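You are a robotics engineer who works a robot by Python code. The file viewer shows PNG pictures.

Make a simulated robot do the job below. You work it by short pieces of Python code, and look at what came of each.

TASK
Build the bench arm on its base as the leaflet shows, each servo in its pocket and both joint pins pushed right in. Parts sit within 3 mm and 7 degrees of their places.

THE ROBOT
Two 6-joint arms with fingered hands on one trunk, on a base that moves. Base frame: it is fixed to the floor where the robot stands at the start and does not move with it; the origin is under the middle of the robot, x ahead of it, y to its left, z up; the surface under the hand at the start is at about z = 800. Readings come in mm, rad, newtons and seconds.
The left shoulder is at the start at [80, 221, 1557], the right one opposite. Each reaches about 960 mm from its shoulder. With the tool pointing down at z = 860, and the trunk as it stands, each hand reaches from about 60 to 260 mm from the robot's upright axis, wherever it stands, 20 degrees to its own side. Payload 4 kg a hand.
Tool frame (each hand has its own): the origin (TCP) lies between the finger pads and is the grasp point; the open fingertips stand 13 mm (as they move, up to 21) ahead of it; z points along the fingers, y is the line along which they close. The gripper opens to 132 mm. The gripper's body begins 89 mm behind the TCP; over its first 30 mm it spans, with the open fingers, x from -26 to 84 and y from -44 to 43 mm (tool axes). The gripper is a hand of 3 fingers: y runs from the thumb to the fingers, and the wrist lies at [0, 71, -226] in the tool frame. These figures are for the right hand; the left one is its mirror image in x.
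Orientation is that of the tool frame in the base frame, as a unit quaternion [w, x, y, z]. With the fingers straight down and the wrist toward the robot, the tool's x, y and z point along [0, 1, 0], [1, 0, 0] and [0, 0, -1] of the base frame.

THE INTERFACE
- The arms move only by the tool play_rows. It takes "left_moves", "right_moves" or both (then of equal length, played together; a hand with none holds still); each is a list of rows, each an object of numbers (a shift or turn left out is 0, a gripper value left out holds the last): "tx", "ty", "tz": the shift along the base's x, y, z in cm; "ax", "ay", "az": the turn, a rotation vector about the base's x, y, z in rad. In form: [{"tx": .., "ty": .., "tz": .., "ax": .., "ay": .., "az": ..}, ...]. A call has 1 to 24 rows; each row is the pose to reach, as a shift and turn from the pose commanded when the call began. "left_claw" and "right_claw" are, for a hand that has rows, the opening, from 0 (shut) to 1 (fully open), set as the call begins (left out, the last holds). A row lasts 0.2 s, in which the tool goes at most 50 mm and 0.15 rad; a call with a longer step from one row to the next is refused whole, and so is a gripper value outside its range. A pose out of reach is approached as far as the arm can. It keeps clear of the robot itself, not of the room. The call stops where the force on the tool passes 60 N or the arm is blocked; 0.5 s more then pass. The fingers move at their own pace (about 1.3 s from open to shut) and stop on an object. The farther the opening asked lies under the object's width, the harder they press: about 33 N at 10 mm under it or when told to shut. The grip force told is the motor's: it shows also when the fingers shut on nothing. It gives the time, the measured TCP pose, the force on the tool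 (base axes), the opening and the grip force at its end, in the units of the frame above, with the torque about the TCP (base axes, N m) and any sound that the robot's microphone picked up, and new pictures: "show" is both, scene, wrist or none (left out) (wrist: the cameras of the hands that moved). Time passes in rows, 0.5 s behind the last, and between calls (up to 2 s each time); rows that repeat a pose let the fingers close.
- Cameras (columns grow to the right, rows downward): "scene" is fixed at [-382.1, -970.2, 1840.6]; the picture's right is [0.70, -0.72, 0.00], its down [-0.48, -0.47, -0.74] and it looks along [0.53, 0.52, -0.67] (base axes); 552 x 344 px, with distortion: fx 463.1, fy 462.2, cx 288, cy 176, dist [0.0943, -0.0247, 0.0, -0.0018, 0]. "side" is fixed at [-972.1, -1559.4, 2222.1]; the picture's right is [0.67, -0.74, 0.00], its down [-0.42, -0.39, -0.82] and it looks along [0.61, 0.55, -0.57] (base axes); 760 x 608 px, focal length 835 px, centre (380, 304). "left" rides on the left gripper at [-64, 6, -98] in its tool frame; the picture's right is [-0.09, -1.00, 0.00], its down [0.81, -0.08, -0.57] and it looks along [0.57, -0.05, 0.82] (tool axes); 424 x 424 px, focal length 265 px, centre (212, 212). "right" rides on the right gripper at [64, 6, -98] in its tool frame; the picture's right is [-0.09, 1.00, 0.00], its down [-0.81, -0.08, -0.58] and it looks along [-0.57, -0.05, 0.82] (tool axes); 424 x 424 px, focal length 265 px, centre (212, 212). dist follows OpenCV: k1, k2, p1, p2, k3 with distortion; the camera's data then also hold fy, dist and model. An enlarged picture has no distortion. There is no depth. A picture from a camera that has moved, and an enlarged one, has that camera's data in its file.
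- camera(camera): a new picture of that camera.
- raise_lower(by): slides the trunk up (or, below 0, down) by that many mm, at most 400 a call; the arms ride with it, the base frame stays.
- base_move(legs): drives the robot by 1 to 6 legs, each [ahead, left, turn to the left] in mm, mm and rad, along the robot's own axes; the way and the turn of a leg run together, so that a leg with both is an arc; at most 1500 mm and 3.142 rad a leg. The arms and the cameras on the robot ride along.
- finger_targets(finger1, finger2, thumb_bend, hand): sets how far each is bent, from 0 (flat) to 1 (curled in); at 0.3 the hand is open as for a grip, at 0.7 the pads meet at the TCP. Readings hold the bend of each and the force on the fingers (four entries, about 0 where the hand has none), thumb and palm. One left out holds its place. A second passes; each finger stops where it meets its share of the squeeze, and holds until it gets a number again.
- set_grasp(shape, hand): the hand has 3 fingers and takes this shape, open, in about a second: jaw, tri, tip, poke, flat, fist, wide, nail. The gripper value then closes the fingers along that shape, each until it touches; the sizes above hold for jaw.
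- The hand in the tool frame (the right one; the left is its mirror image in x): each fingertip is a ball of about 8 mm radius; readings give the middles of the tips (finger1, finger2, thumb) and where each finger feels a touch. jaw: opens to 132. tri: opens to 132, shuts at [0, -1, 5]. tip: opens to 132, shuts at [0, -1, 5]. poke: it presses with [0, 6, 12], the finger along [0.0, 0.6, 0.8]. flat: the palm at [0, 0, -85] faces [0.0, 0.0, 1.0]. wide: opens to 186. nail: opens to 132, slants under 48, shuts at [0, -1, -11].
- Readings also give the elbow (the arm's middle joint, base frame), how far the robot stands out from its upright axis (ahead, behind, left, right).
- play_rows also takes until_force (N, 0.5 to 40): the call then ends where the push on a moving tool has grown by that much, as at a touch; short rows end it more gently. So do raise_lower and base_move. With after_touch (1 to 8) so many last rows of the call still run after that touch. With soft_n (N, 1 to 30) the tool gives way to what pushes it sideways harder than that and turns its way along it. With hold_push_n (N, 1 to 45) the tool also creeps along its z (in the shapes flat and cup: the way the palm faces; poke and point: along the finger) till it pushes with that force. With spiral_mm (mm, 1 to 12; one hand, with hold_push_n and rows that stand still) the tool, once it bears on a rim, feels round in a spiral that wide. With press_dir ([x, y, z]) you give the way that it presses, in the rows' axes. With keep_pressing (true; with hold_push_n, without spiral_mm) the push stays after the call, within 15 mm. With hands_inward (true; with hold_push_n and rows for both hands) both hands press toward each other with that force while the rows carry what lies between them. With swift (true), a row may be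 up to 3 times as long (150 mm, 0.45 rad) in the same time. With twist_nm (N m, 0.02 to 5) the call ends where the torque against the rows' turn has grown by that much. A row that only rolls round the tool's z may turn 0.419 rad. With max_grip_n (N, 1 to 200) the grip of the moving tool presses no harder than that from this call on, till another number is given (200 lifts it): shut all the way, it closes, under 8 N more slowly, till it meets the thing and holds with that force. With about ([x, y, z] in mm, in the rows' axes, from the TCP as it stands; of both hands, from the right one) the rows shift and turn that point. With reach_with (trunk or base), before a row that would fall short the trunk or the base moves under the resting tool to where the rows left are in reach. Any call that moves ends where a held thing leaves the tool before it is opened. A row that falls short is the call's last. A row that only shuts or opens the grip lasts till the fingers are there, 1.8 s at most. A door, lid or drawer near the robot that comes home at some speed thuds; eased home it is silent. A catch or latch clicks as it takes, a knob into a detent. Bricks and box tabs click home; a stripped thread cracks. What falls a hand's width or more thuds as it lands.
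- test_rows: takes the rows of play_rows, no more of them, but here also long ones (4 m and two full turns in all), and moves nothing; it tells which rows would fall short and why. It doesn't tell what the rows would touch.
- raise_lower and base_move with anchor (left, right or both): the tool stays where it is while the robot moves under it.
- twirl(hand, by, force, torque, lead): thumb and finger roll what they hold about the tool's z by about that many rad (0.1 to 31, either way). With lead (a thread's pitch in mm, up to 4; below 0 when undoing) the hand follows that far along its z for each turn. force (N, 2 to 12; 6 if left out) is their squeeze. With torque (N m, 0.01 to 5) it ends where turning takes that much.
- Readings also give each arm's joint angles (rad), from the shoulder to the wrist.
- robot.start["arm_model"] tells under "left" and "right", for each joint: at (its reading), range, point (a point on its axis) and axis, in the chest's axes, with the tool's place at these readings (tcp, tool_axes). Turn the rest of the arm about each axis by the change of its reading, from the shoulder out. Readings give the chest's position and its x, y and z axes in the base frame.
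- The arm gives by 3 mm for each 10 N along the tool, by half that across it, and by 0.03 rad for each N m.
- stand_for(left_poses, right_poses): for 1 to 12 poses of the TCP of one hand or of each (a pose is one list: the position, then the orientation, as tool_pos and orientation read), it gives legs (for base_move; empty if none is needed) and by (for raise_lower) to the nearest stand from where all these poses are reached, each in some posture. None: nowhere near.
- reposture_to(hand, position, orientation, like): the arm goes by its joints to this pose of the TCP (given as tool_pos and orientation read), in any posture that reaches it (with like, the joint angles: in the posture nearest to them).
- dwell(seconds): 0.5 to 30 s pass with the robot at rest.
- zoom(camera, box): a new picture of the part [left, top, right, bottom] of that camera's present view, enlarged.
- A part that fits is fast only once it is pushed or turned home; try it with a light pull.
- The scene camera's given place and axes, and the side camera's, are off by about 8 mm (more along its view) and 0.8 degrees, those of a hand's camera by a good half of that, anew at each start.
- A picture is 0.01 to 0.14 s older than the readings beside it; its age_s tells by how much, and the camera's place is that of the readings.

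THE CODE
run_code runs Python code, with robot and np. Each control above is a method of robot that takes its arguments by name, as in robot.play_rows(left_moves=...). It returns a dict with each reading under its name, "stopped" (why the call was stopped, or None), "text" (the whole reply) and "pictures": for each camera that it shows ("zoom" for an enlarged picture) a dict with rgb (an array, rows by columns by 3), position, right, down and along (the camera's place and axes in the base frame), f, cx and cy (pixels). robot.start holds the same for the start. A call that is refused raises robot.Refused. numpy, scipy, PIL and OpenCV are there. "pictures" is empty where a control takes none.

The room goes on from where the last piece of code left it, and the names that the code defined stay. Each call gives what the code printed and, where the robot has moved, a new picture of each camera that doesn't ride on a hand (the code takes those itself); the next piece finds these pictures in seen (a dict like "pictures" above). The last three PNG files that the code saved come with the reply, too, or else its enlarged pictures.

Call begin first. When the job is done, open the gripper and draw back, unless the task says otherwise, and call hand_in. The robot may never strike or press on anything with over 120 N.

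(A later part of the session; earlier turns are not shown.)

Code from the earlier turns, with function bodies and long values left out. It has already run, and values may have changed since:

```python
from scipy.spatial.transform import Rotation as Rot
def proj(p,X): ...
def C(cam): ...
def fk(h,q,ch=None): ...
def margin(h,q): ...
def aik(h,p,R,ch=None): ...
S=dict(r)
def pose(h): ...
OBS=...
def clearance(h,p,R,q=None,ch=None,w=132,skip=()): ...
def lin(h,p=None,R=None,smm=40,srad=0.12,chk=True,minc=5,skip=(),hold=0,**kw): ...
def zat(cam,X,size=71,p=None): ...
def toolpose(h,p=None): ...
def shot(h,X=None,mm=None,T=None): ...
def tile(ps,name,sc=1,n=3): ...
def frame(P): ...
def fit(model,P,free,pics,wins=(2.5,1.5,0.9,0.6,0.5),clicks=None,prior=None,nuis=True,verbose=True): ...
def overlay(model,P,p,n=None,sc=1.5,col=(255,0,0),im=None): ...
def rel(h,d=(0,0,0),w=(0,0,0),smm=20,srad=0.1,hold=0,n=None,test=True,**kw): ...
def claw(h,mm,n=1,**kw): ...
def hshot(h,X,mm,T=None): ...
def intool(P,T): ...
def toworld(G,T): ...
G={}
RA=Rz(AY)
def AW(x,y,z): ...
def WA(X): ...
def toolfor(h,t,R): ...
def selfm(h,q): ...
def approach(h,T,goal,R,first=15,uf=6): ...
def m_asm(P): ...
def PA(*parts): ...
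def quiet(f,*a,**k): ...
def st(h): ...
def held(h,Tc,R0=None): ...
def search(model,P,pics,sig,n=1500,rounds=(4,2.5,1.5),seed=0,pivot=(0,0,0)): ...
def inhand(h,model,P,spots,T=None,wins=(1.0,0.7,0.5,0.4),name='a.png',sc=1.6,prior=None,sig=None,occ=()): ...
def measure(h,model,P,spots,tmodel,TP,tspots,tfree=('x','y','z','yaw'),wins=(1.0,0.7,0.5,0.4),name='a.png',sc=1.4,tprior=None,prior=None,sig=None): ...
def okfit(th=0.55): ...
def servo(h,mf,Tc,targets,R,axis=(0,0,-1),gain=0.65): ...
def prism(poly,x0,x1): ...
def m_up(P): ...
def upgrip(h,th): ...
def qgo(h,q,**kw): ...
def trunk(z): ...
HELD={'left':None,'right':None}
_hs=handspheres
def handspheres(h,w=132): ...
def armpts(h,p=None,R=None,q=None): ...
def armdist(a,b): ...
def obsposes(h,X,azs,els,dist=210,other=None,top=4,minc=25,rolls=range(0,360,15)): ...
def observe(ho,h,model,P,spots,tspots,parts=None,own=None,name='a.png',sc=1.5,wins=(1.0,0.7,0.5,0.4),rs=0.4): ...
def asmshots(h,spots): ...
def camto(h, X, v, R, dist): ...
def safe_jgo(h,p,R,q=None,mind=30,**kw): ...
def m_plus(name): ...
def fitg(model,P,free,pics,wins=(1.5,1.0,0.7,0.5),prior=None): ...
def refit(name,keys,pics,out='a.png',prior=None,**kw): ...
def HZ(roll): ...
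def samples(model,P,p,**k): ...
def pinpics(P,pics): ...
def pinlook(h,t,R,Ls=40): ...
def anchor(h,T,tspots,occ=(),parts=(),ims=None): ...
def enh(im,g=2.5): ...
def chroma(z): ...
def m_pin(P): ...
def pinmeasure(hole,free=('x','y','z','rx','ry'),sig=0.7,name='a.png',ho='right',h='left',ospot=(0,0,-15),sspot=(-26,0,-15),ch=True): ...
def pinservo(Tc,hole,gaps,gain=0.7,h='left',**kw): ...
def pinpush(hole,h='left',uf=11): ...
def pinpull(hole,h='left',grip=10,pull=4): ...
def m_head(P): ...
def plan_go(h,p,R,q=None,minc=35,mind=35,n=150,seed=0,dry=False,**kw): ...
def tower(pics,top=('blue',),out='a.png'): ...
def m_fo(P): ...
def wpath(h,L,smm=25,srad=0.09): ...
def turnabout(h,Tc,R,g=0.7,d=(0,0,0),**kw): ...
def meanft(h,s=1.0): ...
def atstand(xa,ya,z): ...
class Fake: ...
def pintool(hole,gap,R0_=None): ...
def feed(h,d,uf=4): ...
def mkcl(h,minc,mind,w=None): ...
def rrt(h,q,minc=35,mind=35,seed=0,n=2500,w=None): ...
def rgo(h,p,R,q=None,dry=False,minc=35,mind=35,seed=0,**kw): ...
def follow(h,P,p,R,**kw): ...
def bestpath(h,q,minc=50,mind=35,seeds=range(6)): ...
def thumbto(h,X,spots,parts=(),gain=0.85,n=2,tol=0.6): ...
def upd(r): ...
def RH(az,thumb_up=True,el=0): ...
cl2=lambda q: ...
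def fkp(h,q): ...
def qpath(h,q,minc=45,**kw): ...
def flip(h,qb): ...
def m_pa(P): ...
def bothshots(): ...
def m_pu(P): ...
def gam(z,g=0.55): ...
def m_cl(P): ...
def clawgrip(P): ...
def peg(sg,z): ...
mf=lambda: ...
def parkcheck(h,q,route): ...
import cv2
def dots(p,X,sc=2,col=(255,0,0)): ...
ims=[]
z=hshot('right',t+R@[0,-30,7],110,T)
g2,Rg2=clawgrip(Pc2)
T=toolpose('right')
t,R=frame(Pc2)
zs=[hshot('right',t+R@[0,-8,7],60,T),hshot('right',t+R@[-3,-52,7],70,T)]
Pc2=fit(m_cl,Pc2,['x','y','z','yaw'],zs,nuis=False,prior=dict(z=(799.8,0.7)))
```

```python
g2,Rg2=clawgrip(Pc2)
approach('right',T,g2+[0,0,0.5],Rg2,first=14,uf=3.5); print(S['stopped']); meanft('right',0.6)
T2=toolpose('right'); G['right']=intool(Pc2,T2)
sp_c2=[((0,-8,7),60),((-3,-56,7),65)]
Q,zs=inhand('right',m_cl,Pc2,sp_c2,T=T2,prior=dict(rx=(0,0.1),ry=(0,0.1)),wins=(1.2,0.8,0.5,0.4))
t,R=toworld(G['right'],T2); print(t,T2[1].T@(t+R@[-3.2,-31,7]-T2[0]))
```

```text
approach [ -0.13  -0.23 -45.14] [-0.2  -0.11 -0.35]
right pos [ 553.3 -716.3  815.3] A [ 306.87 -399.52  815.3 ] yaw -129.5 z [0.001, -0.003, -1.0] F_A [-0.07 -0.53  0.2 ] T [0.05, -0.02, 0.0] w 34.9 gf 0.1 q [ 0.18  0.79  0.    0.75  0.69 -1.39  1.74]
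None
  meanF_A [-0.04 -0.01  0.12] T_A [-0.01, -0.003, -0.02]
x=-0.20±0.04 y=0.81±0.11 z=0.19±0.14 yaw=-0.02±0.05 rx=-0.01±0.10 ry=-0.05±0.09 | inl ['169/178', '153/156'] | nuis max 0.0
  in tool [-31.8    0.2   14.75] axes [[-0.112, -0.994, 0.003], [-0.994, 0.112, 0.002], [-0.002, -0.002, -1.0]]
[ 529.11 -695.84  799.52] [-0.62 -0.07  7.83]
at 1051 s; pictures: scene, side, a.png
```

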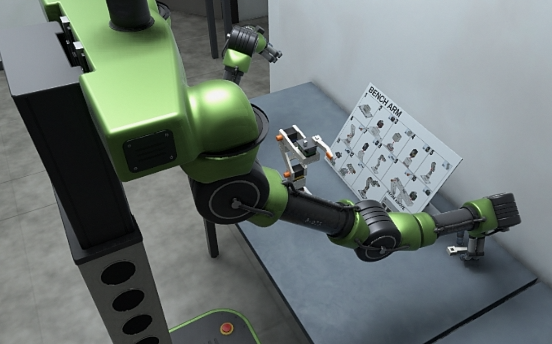

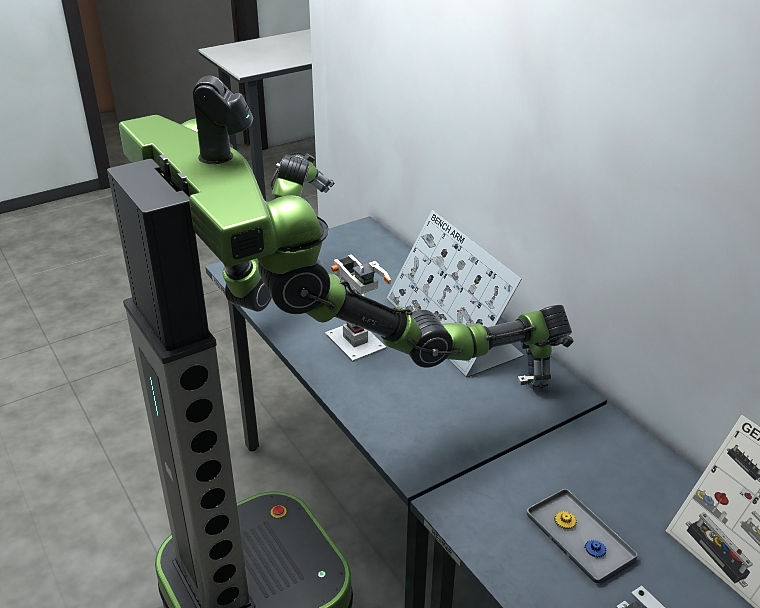

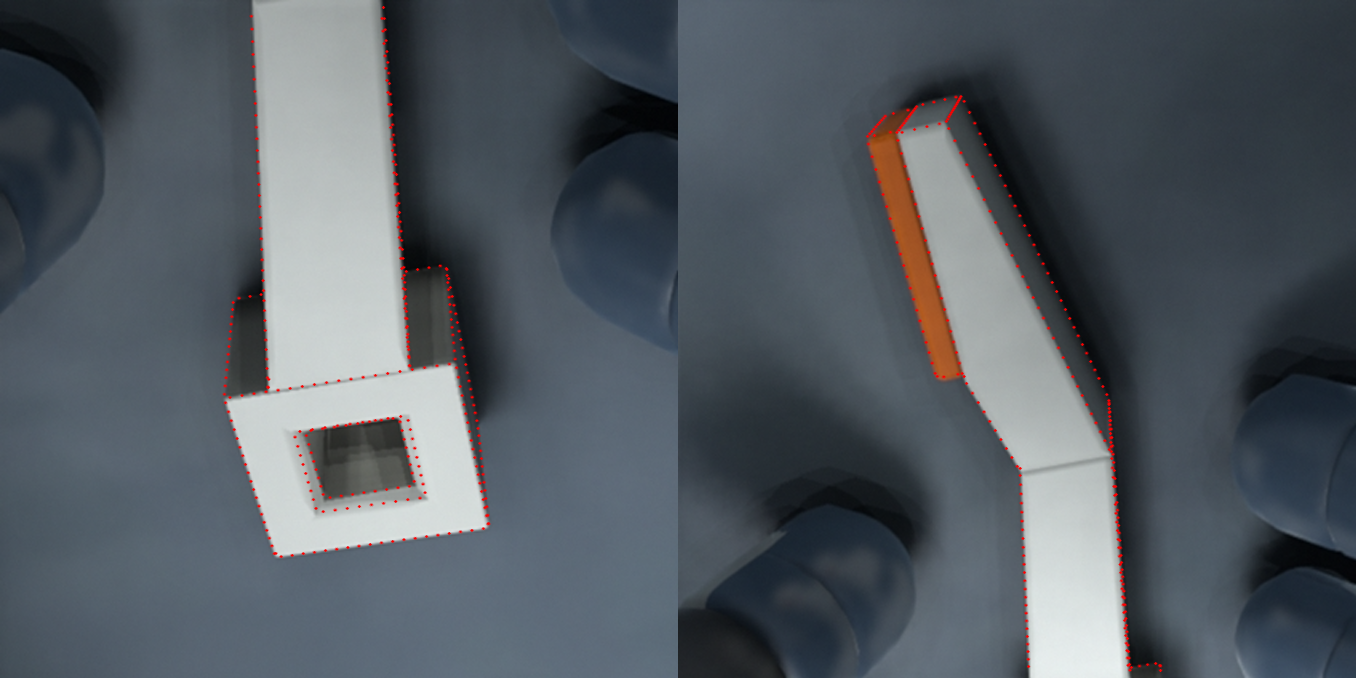

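```python
claw('right',0,6,max_grip_n=5); claw('right',0,4,max_grip_n=14); st('right'); print(S['right_fingertips'],S.get('right_touch'),S['right_finger forces'])
assert 3<S['right_gripper_width']<11
rel('right',(0,0,24),smm=8); rel('right',RA@[-25,0,40],smm=20,hold=1); st('right')
Q,zs=inhand('right',m_cl,Pc2,sp_c2,sig=1.0,wins=(1.0,0.7,0.5,0.4))
```

```text
right pos [ 555.  -717.6  815.3] A [ 308.85 -400.34  815.3 ] yaw -129.5 z [0.001, -0.004, -1.0] F_A [-0.34  0.12  0.2 ] T [-0.01, -0.03, 0.01] w 8.1 gf 14.0 q [ 0.18  0.79  0.    0.75  0.69 -1.39  1.74]
[[11.8, 12.2, 5.7], [-12.2, 13.4, 5.0], [0.2, -9.1, 2.7]] [[11.0, 7.0, 3.6], [-12.1, 6.5, 4.4], [0.2, -3.2, 4.0]] [6.2, 7.0, 0.0, 0.0, 13.2, 0.1]
right pos [ 530.5 -710.6  879.3] A [ 283.37 -399.85  879.3 ] yaw -129.5 z [0.002, -0.005, -1.0] F_A [-0.48 -0.54 -0.4 ] T [0.0, -0.03, -0.01] w 7.7 gf 13.6 q [ 0.19  0.69  0.    1.12  0.68 -1.6   1.9 ]
x=-1.73±0.08 y=0.78±0.20 z=0.25±0.18 yaw=1.43±0.10 rx=-0.16±0.40 ry=-3.39±0.32 | inl ['123/127', '92/117'] | nuis max 0.0
  in tool [-32.38   2.    14.5 ] axes [[-0.136, -0.991, 0.008], [-0.989, 0.137, 0.061], [-0.062, 0.0, -0.998]]
at 1057 s; pictures: scene, side, a.png
```

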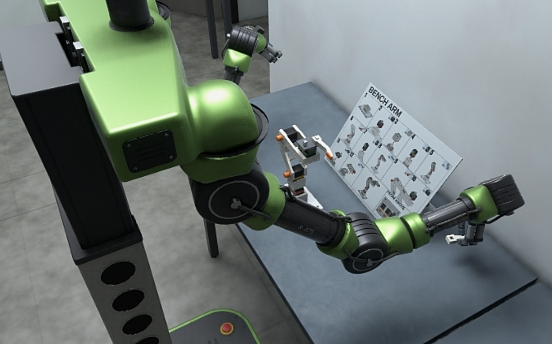

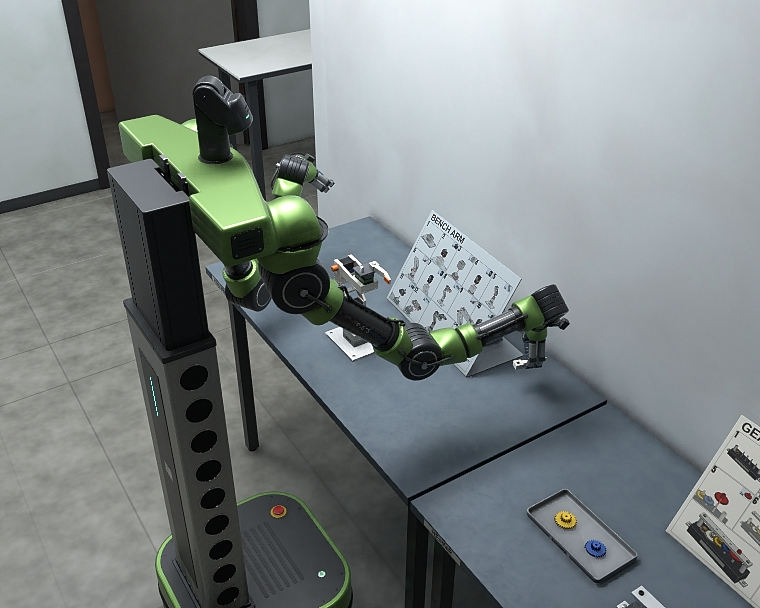

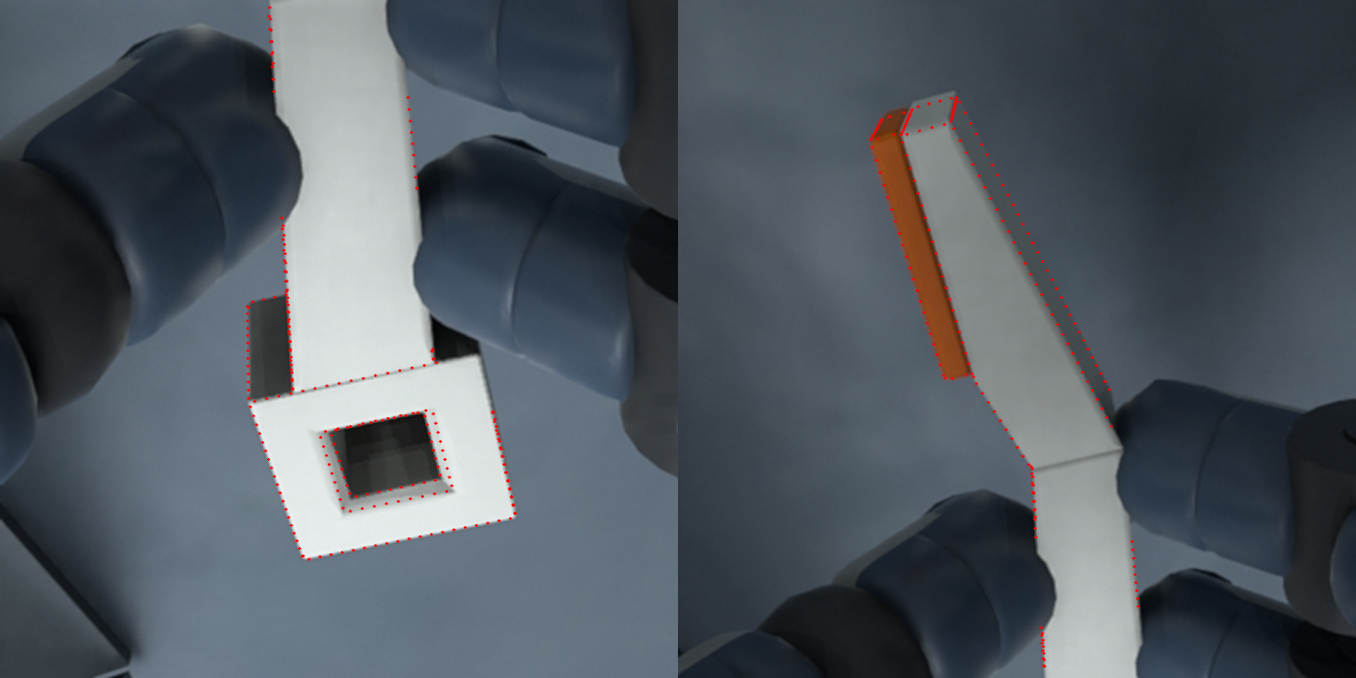

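```python
HELD['right']=np.array([[0,0,7,16],[-2,-22,7,11],[-5,-42,7,11],[-2,-60,7,11],[0,-74,7,10]],float)
OBS.pop('fing2',None)
lin('right',pose('right')[0]+RA@[-50,-35,10],None,smm=25,minc=20)
trunk(1555); st('right')
Rc2=RA@peg(-1,0)[1]
for z in (75,30,0):
    p,R=toolfor('right',AW(*peg(-1,z)[0]),Rc2); qs=aik('right',p,R)
    for q in qs[:1]: print(z,WA(p),q,round(margin('right',q),2),round(selfm('right',q),2),{k:int(v) for k,v in clearance('right',p,R,q,w=10).items()},armdist(armpts('right',p,R,q),armpts('left')))
p,R=toolfor('right',AW(*peg(-1,10)[0]),Rc2); q=aik('right',p,R)[0]
ob=obsposes('left',AW(-15,-75,1085),azs=(-10,-25,-40,-55,-70,-90),els=(0,10,20),dist=190,other=[armpts('right',p,R,q)],top=8)
```

```text
chest [-81.8, -263.6, 1552.9]
right pos [ 471.5 -731.8 1116.2] A [ 231.78 -435.46 1116.2 ] yaw -129.5 z [0.001, -0.004, -1.0] F_A [-0.17 -0.15  0.4 ] T [-0.03, 0.01, 0.04] w 7.1 gf 14.0 q [ 0.27  0.57  0.    1.36  0.7  -1.75  1.92]
75 [ -18.   -101.31 1163.71] [-0.73  0.16  0.    2.15 -0.47 -1.85 -2.51] 0.16 1.65 {'table': 324, 'leaf': 310, 'asm': 47, 'pins': 538, 'wall': 347} 192.70411626762387
30 [ -19.02 -100.35 1118.73] [-0.73  0.1   0.    2.09 -0.46 -1.73 -2.44] 0.28 1.52 {'table': 295, 'leaf': 289, 'asm': 3, 'pins': 512, 'wall': 348} 188.09538034107476
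0 [ -19.71  -99.71 1088.75] [-0.74  0.06  0.    2.03 -0.46 -1.65 -2.4 ] 0.36 1.46 {'table': 265, 'leaf': 274, 'asm': -10, 'pins': 496, 'wall': 349} 183.71352172816427
az -40 el 0 roll 180 m 0.41 cl 61 arm 38 [-1.   -0.74  0.    2.16 -1.58 -1.16 -0.67] [ -69.72  -26.85 1081.68]
az -40 el 0 roll 195 m 0.46 cl 65 arm 38 [-1.13 -0.7   0.    2.04 -1.78 -1.32 -0.72] [ -69.21  -26.24 1082.23]
az -40 el 0 roll 210 m 0.50 cl 54 arm 38 [-1.18 -0.65  0.    1.91 -1.98 -1.42 -0.78] [ -68.8   -25.75 1082.98]
az -40 el 0 roll 225 m 0.54 cl 42 arm 38 [-1.16 -0.61  0.    1.78 -2.2  -1.46 -0.83] [ -68.53  -25.43 1083.86]
az -40 el 10 roll 210 m 0.46 cl 65 arm 37 [-1.15 -0.69  0.    2.09 -1.8  -1.28 -1.03] [ -68.33  -26.31 1095.48]
az -40 el 10 roll 225 m 0.48 cl 54 arm 37 [-1.17 -0.67  0.    1.97 -2.03 -1.3  -1.05] [ -67.91  -26.05 1096.33]
az -40 el 20 roll 225 m 0.42 cl 64 arm 36 [-1.14 -0.69  0.    2.14 -1.81 -1.16 -1.32] [ -65.69  -28.04 1108.44]
az -40 el 10 roll 240 m 0.49 cl 41 arm 35 [-1.11 -0.66  0.    1.86 -2.28 -1.27 -1.04] [ -67.64  -25.98 1097.26]
at 1062 s; pictures: scene, side
```

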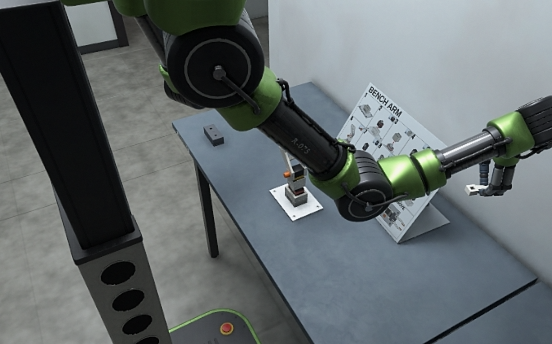

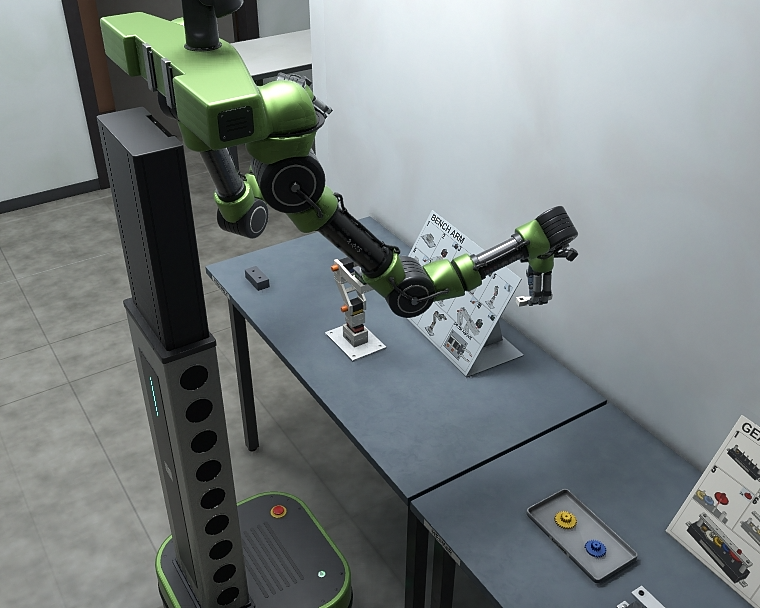

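```python
trunk(1575)
qi=np.array([0.0,0.2,0,2.0,-0.46,-1.75,-2.44]); print(WA(fk('right',qi)[0]))
qpath('right',qi,minc=60); st('right')
Q,zs=inhand('right',m_cl,Pc2,sp_c2,sig=0.6,wins=(1.0,0.7,0.5,0.4))
```

```text
chest [-81.9, -263.0, 1574.4]
[  96.9  -384.41 1155.02]
  via [ 0.07  0.22  0.    1.92 -0.39 -1.76 -2.12] [ 120. -384. 1135.]
  via [ 0.    0.2   0.    2.   -0.46 -1.75 -2.44] [  97. -384. 1155.]
path n 37 margin 0.26 jump 0.11 qend [ 0.06  0.22  0.    1.9  -0.39 -1.75 -2.11] {'table': 306, 'leaf': 103, 'asm': 227, 'pins': 767, 'wall': 61}
path n 4 margin 0.26 jump 0.10 qend [-0.    0.2   0.    1.99 -0.46 -1.74 -2.43] {'table': 316, 'leaf': 174, 'asm': 222, 'pins': 760, 'wall': 238}
right pos [ 358.7 -647.5 1154.4] A [ 101.14 -382.89 1154.4 ] yaw 114.1 z [-0.02, 0.086, -0.996] F_A [ 0.03 -0.1  -0.7 ] T [0.0, -0.02, -0.01] w 5.8 gf 14.5 q [-0.    0.2   0.    2.   -0.46 -1.75 -2.44]
x=0.25±0.08 y=-0.25±0.16 z=-0.08±0.15 yaw=-0.47±0.08 rx=1.01±0.43 ry=4.43±0.34 | inl ['98/108', '99/110'] | nuis max 0.0
  in tool [-32.17   1.72  14.56] axes [[-0.13, -0.991, 0.016], [-0.991, 0.13, -0.018], [0.016, -0.018, -1.0]]
at 1073 s; pictures: scene, side, a.png
```

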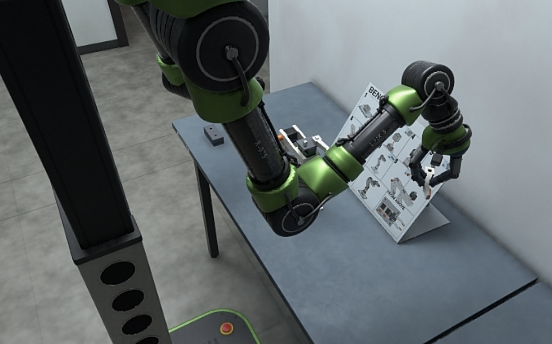

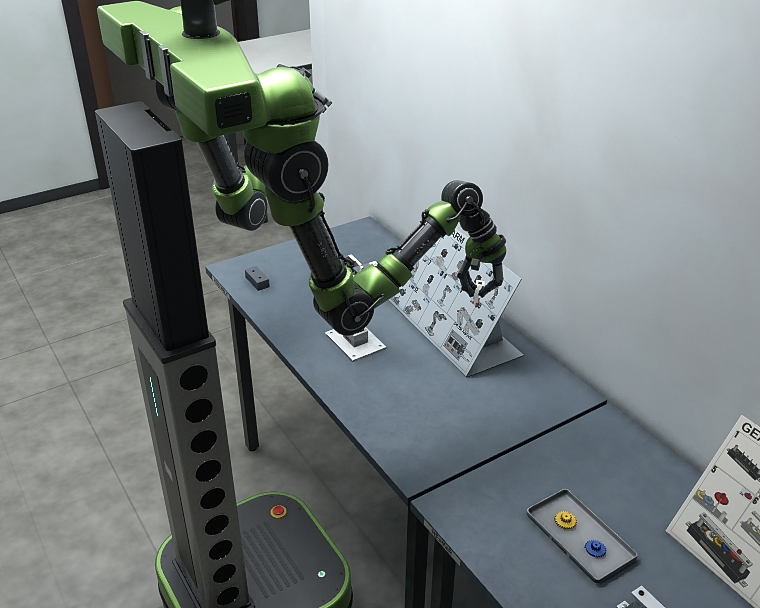

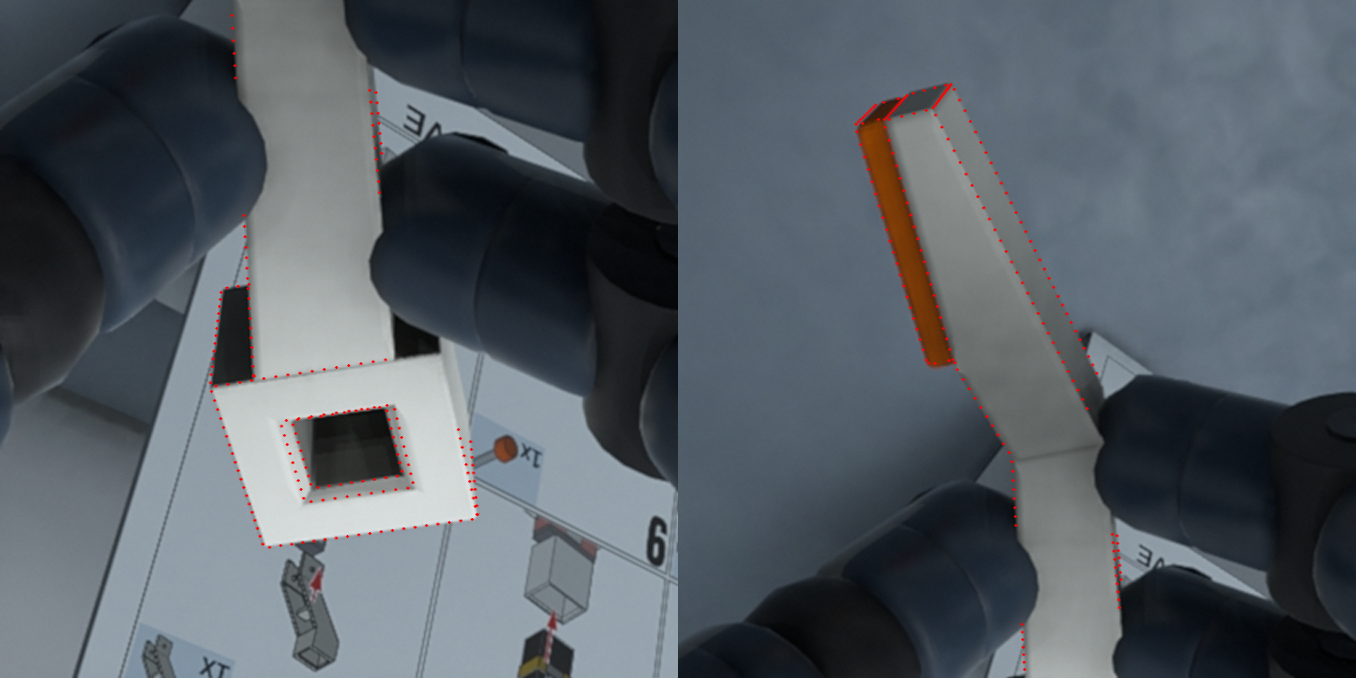

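```python
print(S['right_fingertips'],S.get('right_touch'),S['right_finger forces'])
p,R=toolfor('right',AW(*peg(-1,72)[0]),Rc2); q=aik('right',p,R)[0]; print(q,margin('right',q))
P=bestpath('right',q,minc=38,mind=35)
follow('right',P,p,R); st('right')
sp_top=[((0,-62,1080),85),((15,-110,1080),80)]
mf=lambda: measure('right',m_cl,Pc2,sp_c2,m_asm,PA('palm','claw1'),sp_top,sc=1.3)
Tc=quiet(mf); held('right',Tc,Rc2); print(quiet.out)
```

```text
[[12.6, 11.0, 4.7], [-12.4, 11.3, 3.8], [1.0, -11.2, 3.4]] [[10.6, 5.0, 5.3], [-12.0, 6.6, 4.5], [0.1, -3.6, 3.5]] [6.0, 6.7, 0.0, 0.0, 12.8, 0.0]
[-0.77  0.09  0.    2.15 -0.53 -1.73 -2.46] 0.27305422518522815
  via [-0.77  0.09  0.    2.15 -0.53 -1.73 -2.46] [ -18. -101. 1161.]
path n 9 margin 0.27 jump 0.09 qend [-0.77  0.09  0.    2.15 -0.53 -1.73 -2.46] {'table': 332, 'leaf': 194, 'asm': 44, 'pins': 536, 'wall': 250}
right pos [ 315.2 -342.7 1159.7] A [ -19.03  -99.42 1159.7 ] yaw 157.6 z [-0.004, 0.002, -1.0] F_A [ 0.95 -0.47 -0.3 ] T [-0.03, -0.03, 0.0] w 6.7 gf 13.9 q [-0.78  0.08  0.    2.16 -0.54 -1.74 -2.46]
  held A [ -16.18  -66.34 1147.07] rot [-0.69 -3.06 -0.11] inl [" ['103/108', '97/106'] ", " ['113/136', '209/237'] "]
x=-0.05±0.09 y=0.16±0.17 z=0.14±0.15 yaw=-0.23±0.10 rx=-0.50±0.43 ry=-2.89±0.35 | inl ['103/108', '97/106'] | nuis max 0.0
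  in tool [-32.32   1.79  14.42] axes [[-0.125, -0.992, 0.013], [-0.992, 0.126, 0.033], [-0.035, -0.009, -0.999]]
x=-0.20±0.14 y=-1.05±0.09 z=-1.49±0.23 yaw=0.07±0.07 | inl ['113/136', '209/237'] | nuis max 0.0
  held in A: [ -16.18  -66.34 1147.07] rot(deg, A axes) [ 0.54 -1.76 -0.55]
at 1076 s; pictures: scene, side, a.png
```

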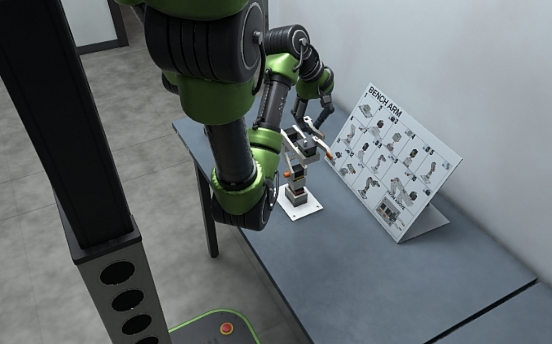

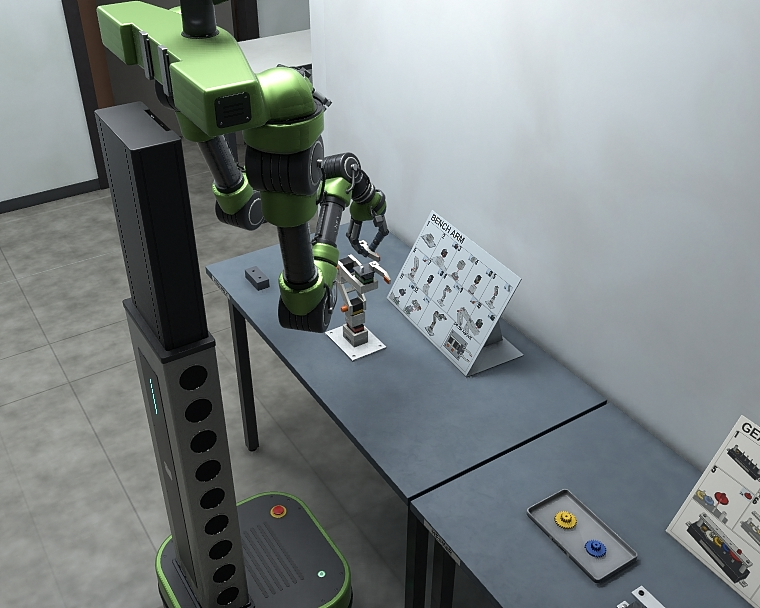

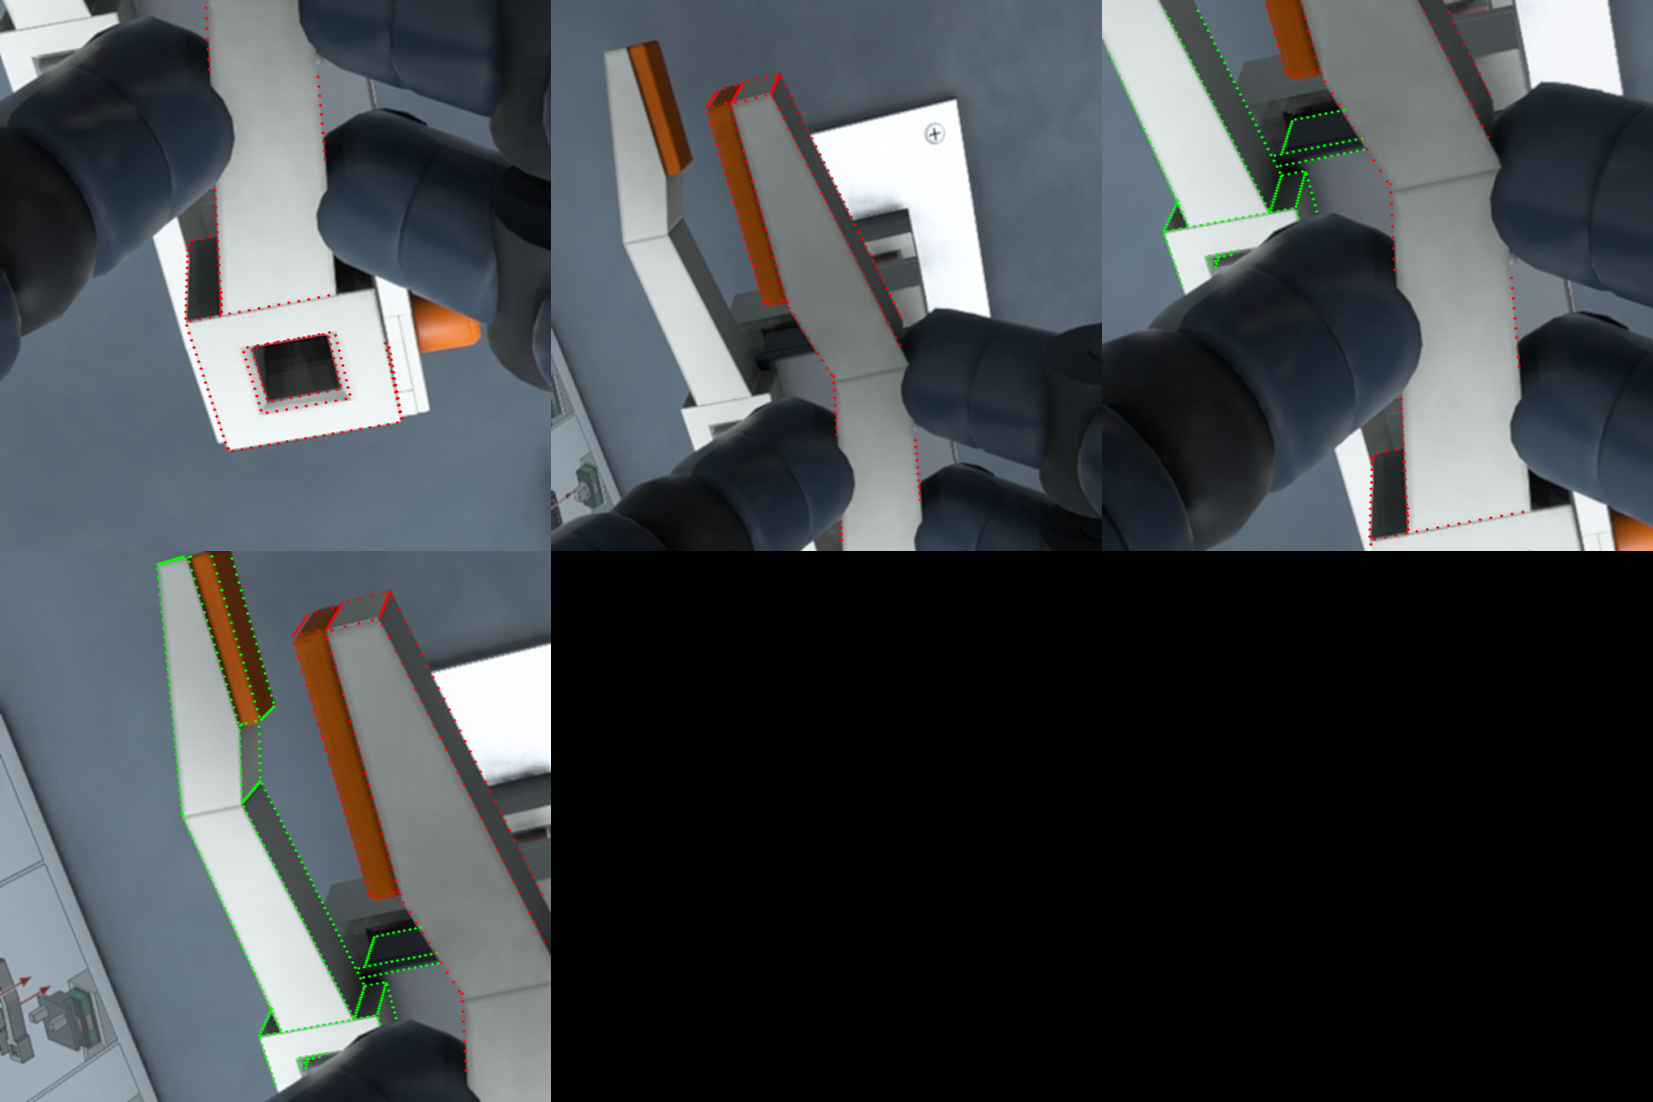

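```python
oth=[]
for z in(0,35,72):
    p,R=toolfor('right',AW(*peg(-1,z)[0]),Rc2); oth.append(armpts('right',p,R,aik('right',p,R)[0]))
ob=obsposes('left',AW(-15,-72,1088),azs=(-15,-25,-32,-40,-50),els=(-10,0,10,20),dist=215,other=oth,top=10,minc=35)
```

```text
az -40 el 0 roll 195 m 0.42 cl 84 arm 60 [-1.23 -0.74  0.    1.99 -1.77 -1.43 -0.65] [ -88.36   -7.16 1085.23]
az -40 el 0 roll 210 m 0.47 cl 74 arm 60 [-1.29 -0.68  0.    1.86 -1.95 -1.54 -0.74] [ -87.95   -6.68 1085.98]
az -40 el -10 roll 195 m 0.43 cl 74 arm 60 [-1.26 -0.66  0.    1.78 -1.9  -1.58 -0.42] [ -86.78   -8.3  1068.41]
az -40 el 0 roll 225 m 0.43 cl 59 arm 60 [-1.26 -0.64  0.    1.72 -2.16 -1.58 -0.82] [ -87.69   -6.36 1086.86]
az -40 el 10 roll 225 m 0.44 cl 65 arm 59 [-1.27 -0.71  0.    1.94 -2.   -1.41 -1.03] [ -86.77   -7.22 1103.67]
az -40 el -10 roll 180 m 0.42 cl 56 arm 60 [-1.15 -0.74  0.    1.91 -1.76 -1.37 -0.3 ] [ -87.19   -8.96 1067.82]
az -50 el -10 roll 195 m 0.43 cl 61 arm 59 [-0.7  -0.71  0.    1.74 -2.43 -1.14 -0.05] [ -74.44    3.42 1068.74]
az -40 el 10 roll 210 m 0.42 cl 84 arm 56 [-1.25 -0.73  0.    2.06 -1.8  -1.39 -0.97] [ -87.19   -7.49 1102.82]
az -40 el 0 roll 180 m 0.36 cl 67 arm 57 [-1.07 -0.79  0.    2.11 -1.6  -1.23 -0.57] [ -88.87   -7.78 1084.68]
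az -50 el 0 roll 195 m 0.36 cl 71 arm 60 [-0.68 -0.8   0.    1.96 -2.29 -0.88 -0.28] [ -75.77    4.77 1085.52]
at 1076 s; pictures: none, as the robot has not moved
```

```python
claw('left',100,1)
o=ob[0]
P=bestpath('left',o[7],minc=55,mind=45)
follow('left',P,o[8],o[9]); st('left')
To=observe('left','right',m_cl,Pc2,[((0,-30,7),100)],[((0,-62,1078),85),((0,-20,1045),110)],parts=('palm','green','claw1','fore'),name='b.png',rs=1.0)
tile([C('left')['rgb']],'a.png')
```

```text
via [-0.6  -0.93  0.    2.03 -1.48 -1.27 -1.31] [-206.  232.  998.]
  via [-1.23 -0.74  0.    1.99 -1.77 -1.43 -0.65] [ -87.   -5. 1086.]
path n 18 margin 0.23 jump 0.11 qend [-0.35 -0.92  0.    2.02 -1.6  -1.04 -1.31] {'table': 147, 'leaf': 258, 'asm': 60, 'pins': 223, 'wall': 235}
path n 10 margin 0.24 jump 0.14 qend [-1.22 -0.73  0.    2.   -1.77 -1.43 -0.65] {'table': 152, 'leaf': 354, 'asm': 57, 'pins': 234, 'wall': 441}
left pos [ 275.1 -236.2 1083.9] A [ -85.08   -6.75 1083.9 ] yaw -149.1 z [0.787, -0.442, -0.43] F_A [-0.37  0.21  0.7 ] T [0.0, -0.01, 0.02] w 99.9 gf 0.0 q [-1.26 -0.73  0.    1.99 -1.75 -1.46 -0.66]
x=-0.24±0.61 y=-0.33±0.47 z=0.91±0.22 yaw=0.07±0.21 rx=-0.07±0.11 ry=1.09±0.27 | inl ['167/184'] | nuis max 0.0
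x=0.83±0.16 y=-1.73±0.09 z=-0.92±0.03 yaw=-0.22±0.08 | inl ['340/598', '277/782'] | nuis max 0.0
  held in A: [ -17.26  -66.5  1146.99] rot(deg, A axes) [ 0.47 -0.64 -0.16]
at 1086 s; pictures: scene, side, b.png, a.png
```

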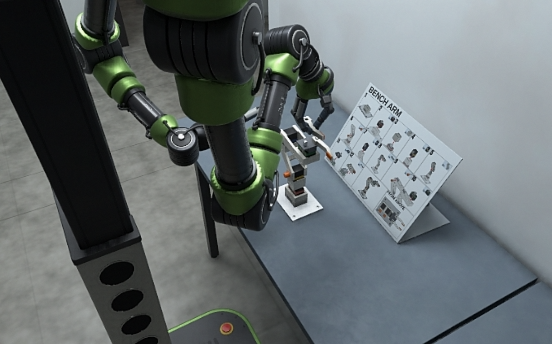

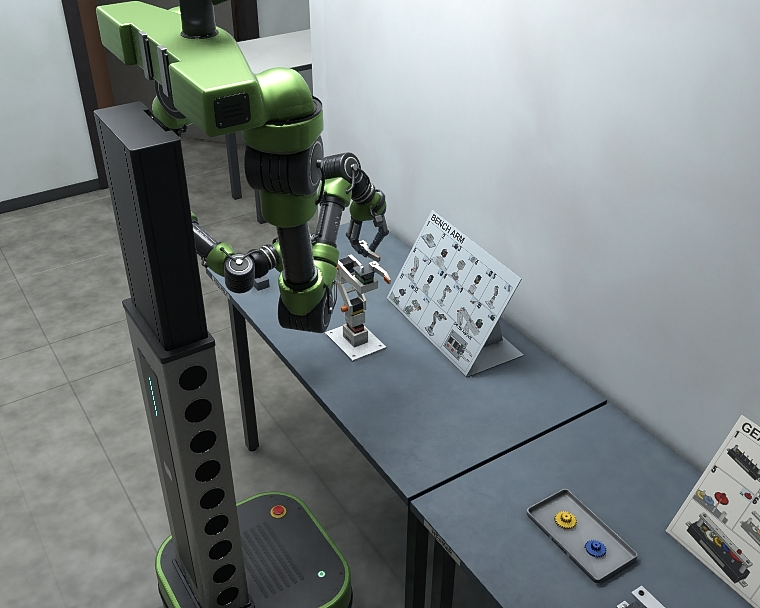

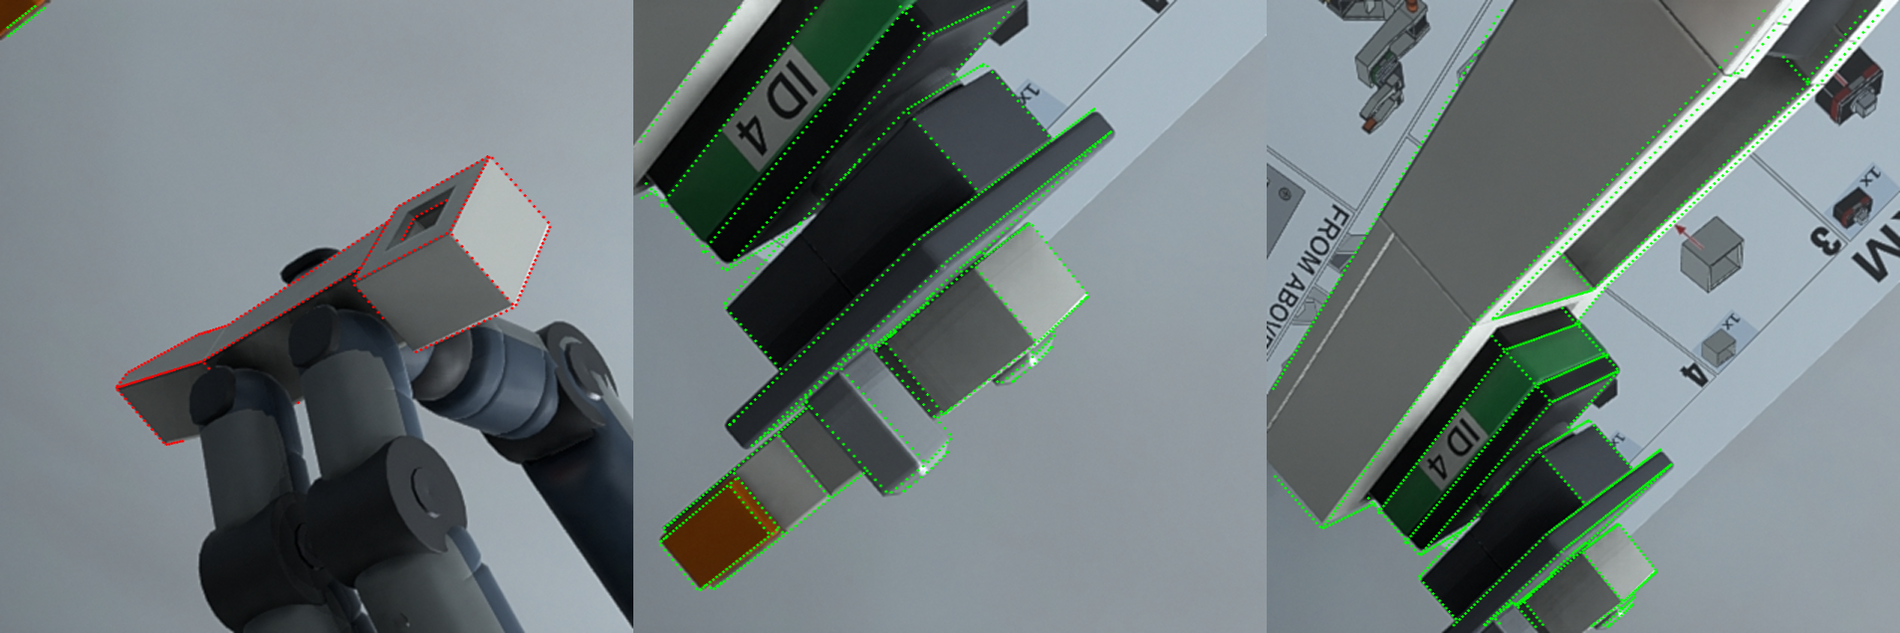

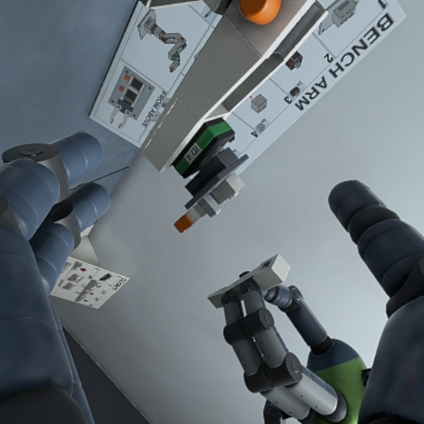

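```python
def mboth():
    T1=measure('right',m_cl,Pc2,sp_c2,m_asm,PA('palm','claw1'),sp_top,sc=1.0)
    T2=observe('left','right',m_cl,Pc2,[((0,-25,7),85)],[((-8,-64,1082),65)],parts=('palm','claw1'),name='b.png',rs=0.7,sc=1.7)
    W=np.zeros((3,3)); b=np.zeros(3); Rs=[]
    for h,T_ in(('right',T1),('left',T2)):
        t,R=toworld(G['right'],T_); l=t-np.array(shot(h)['position']); l/=np.linalg.norm(l)
        w=(np.eye(3)-np.outer(l,l))/0.3**2+np.outer(l,l)/1.2**2; W+=w; b+=w@t; Rs.append(R)
        mboth.each[h]=(WA(t),np.degrees(Rot.from_matrix(R@Rc2.T).as_rotvec()@RA))
    t=np.linalg.solve(W,b); R=Rot.from_matrix(np.array(Rs)).mean().as_matrix(); Rt=R@G['right'][1].T
    return t-Rt@G['right'][0],Rt
mboth.each={}
Tc=quiet(mboth); held('right',Tc,Rc2); print(mboth.each)
Tc=servo('right',mboth,Tc,[AW(*peg(-1,48)[0]),AW(*peg(-1,30)[0])],Rc2); print(peg(-1,30)[0],mboth.each)
```

```text
held A [ -16.51  -66.6  1147.02] rot [-0.5  -1.96 -0.07] inl [" ['107/110', '101/110'] ", " ['112/134', '202/235'] ", " ['169/184'] ", " ['296/410'] "]
{'right': (array([ -16.57,  -66.75, 1147.25]), array([-0.25, -2.06, -0.02])), 'left': (array([ -16.19,  -66.85, 1147.09]), array([-0.74, -1.85, -0.13]))}
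  held A [ -16.95  -67.14 1122.23] rot [ 0.59 -1.1   0.22] inl [" ['101/108', '99/106'] ", " ['71/86', '161/183'] ", " ['167/180'] ", " ['284/411'] "]
  held A [ -16.65  -68.52 1105.27] rot [-0.08  0.02  0.15] inl [" ['98/108', '98/106'] ", " ['47/60', '137/147'] ", " ['166/177'] ", " ['289/411'] "]
[ -17.54  -67.7  1104.78] {'right': (array([ -16.61,  -68.15, 1104.66]), array([ 0.06, -0.32,  0.12])), 'left': (array([ -16.8 ,  -68.34, 1105.37]), array([-0.21,  0.36,  0.18]))}
at 1089 s; pictures: scene, side, a.png, b.png
```

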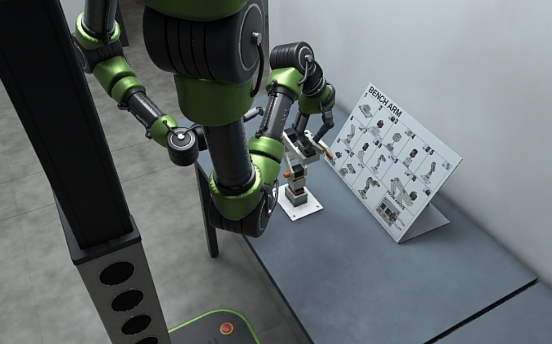

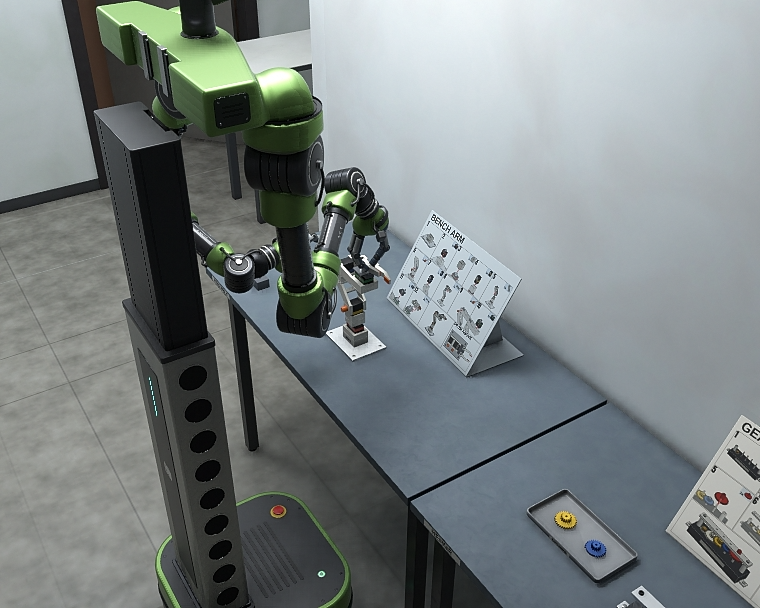

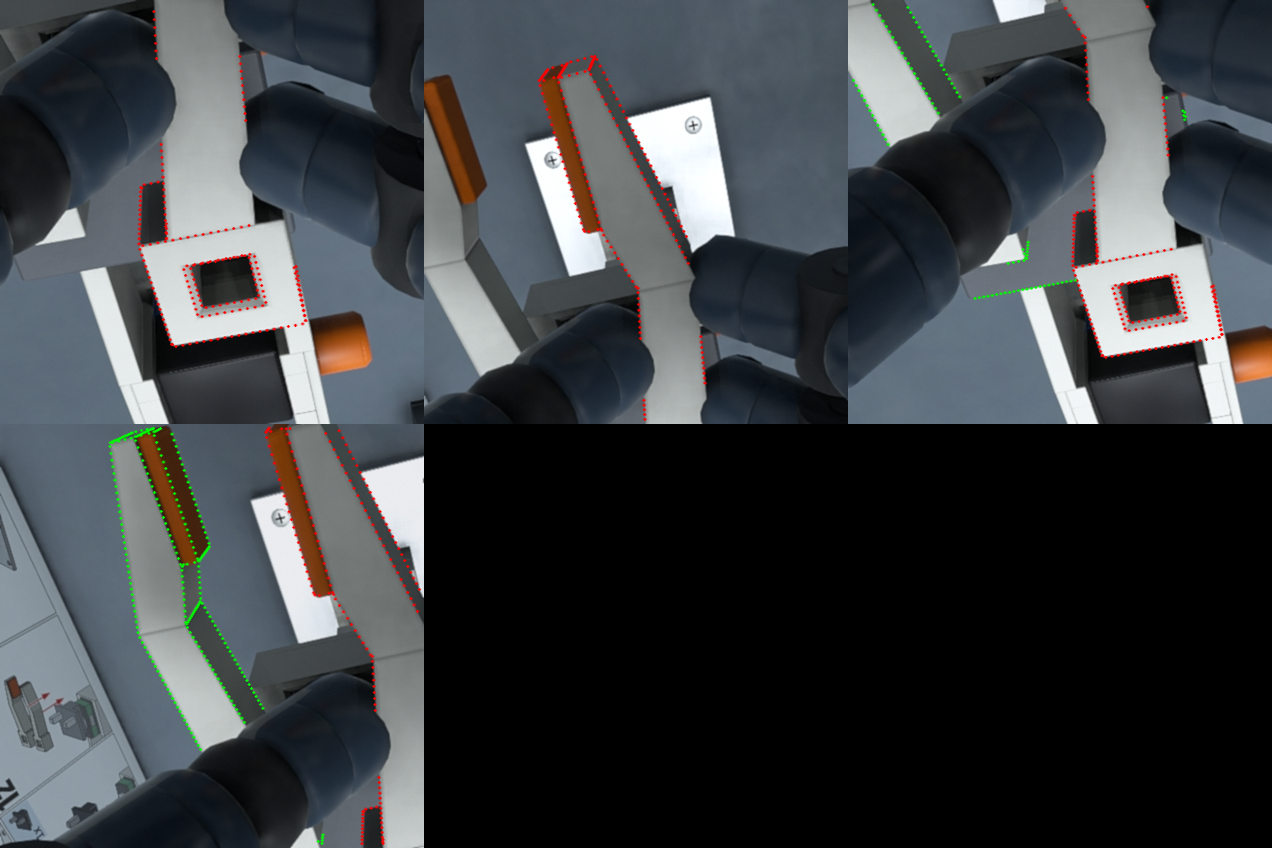

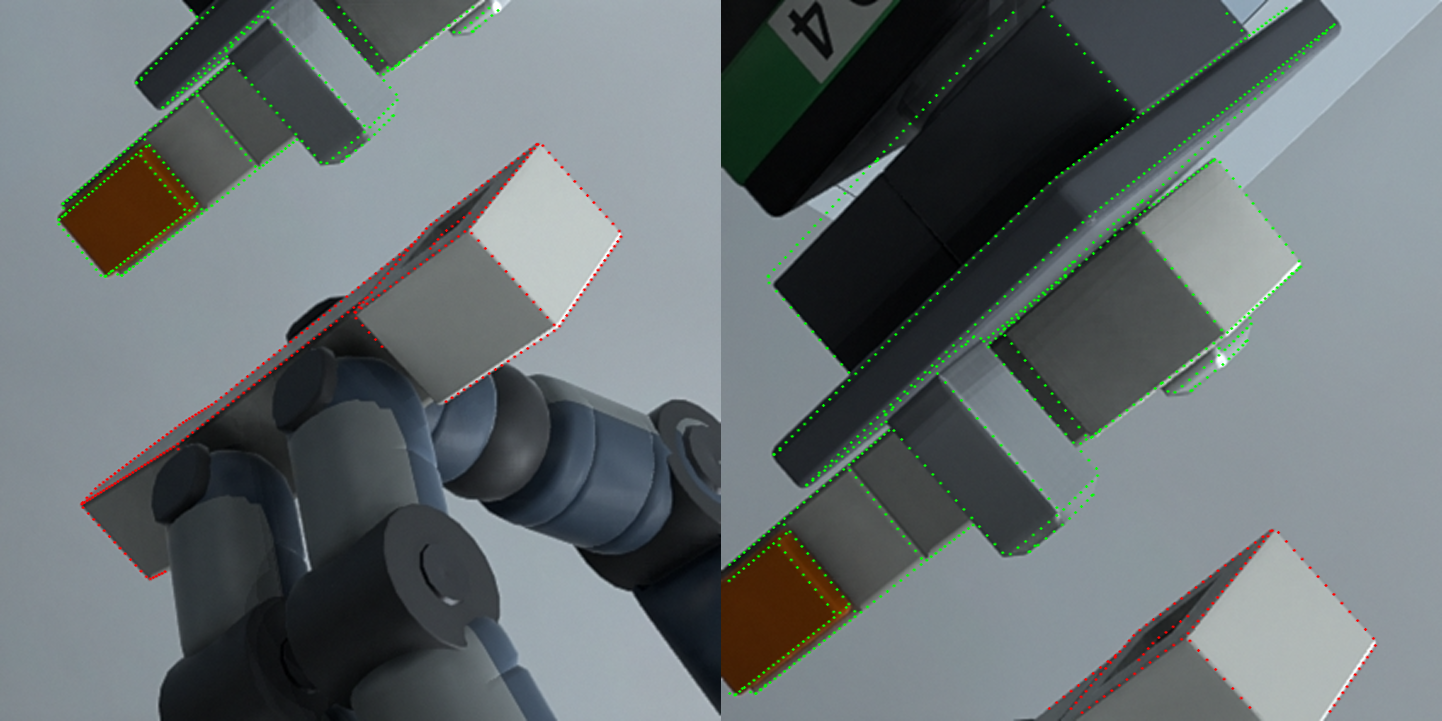

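```python
Tc=servo('right',mboth,Tc,[AW(*peg(-1,23)[0]),AW(*peg(-1,19.5)[0])],Rc2); print(peg(-1,19.5)[0],mboth.each)
```

```text
held A [ -17.43  -68.53 1098.35] rot [-0.26 -0.09  0.19] inl [" ['104/109', '96/106'] ", " ['50/68', '141/147'] ", " ['158/171'] ", " ['288/411'] "]
  held A [ -17.13  -66.99 1094.45] rot [-0.22  0.1  -0.27] inl [" ['94/108', '98/107'] ", " ['50/67', '143/153'] ", " ['148/170'] ", " ['302/411'] "]
[ -17.78  -67.48 1094.28] {'right': (array([ -17.14,  -66.88, 1094.23]), array([-0.15, -0.21, -0.27])), 'left': (array([ -17.09,  -66.96, 1094.51]), array([-0.29,  0.41, -0.27]))}
at 1091 s; pictures: scene, side, a.png, b.png
```

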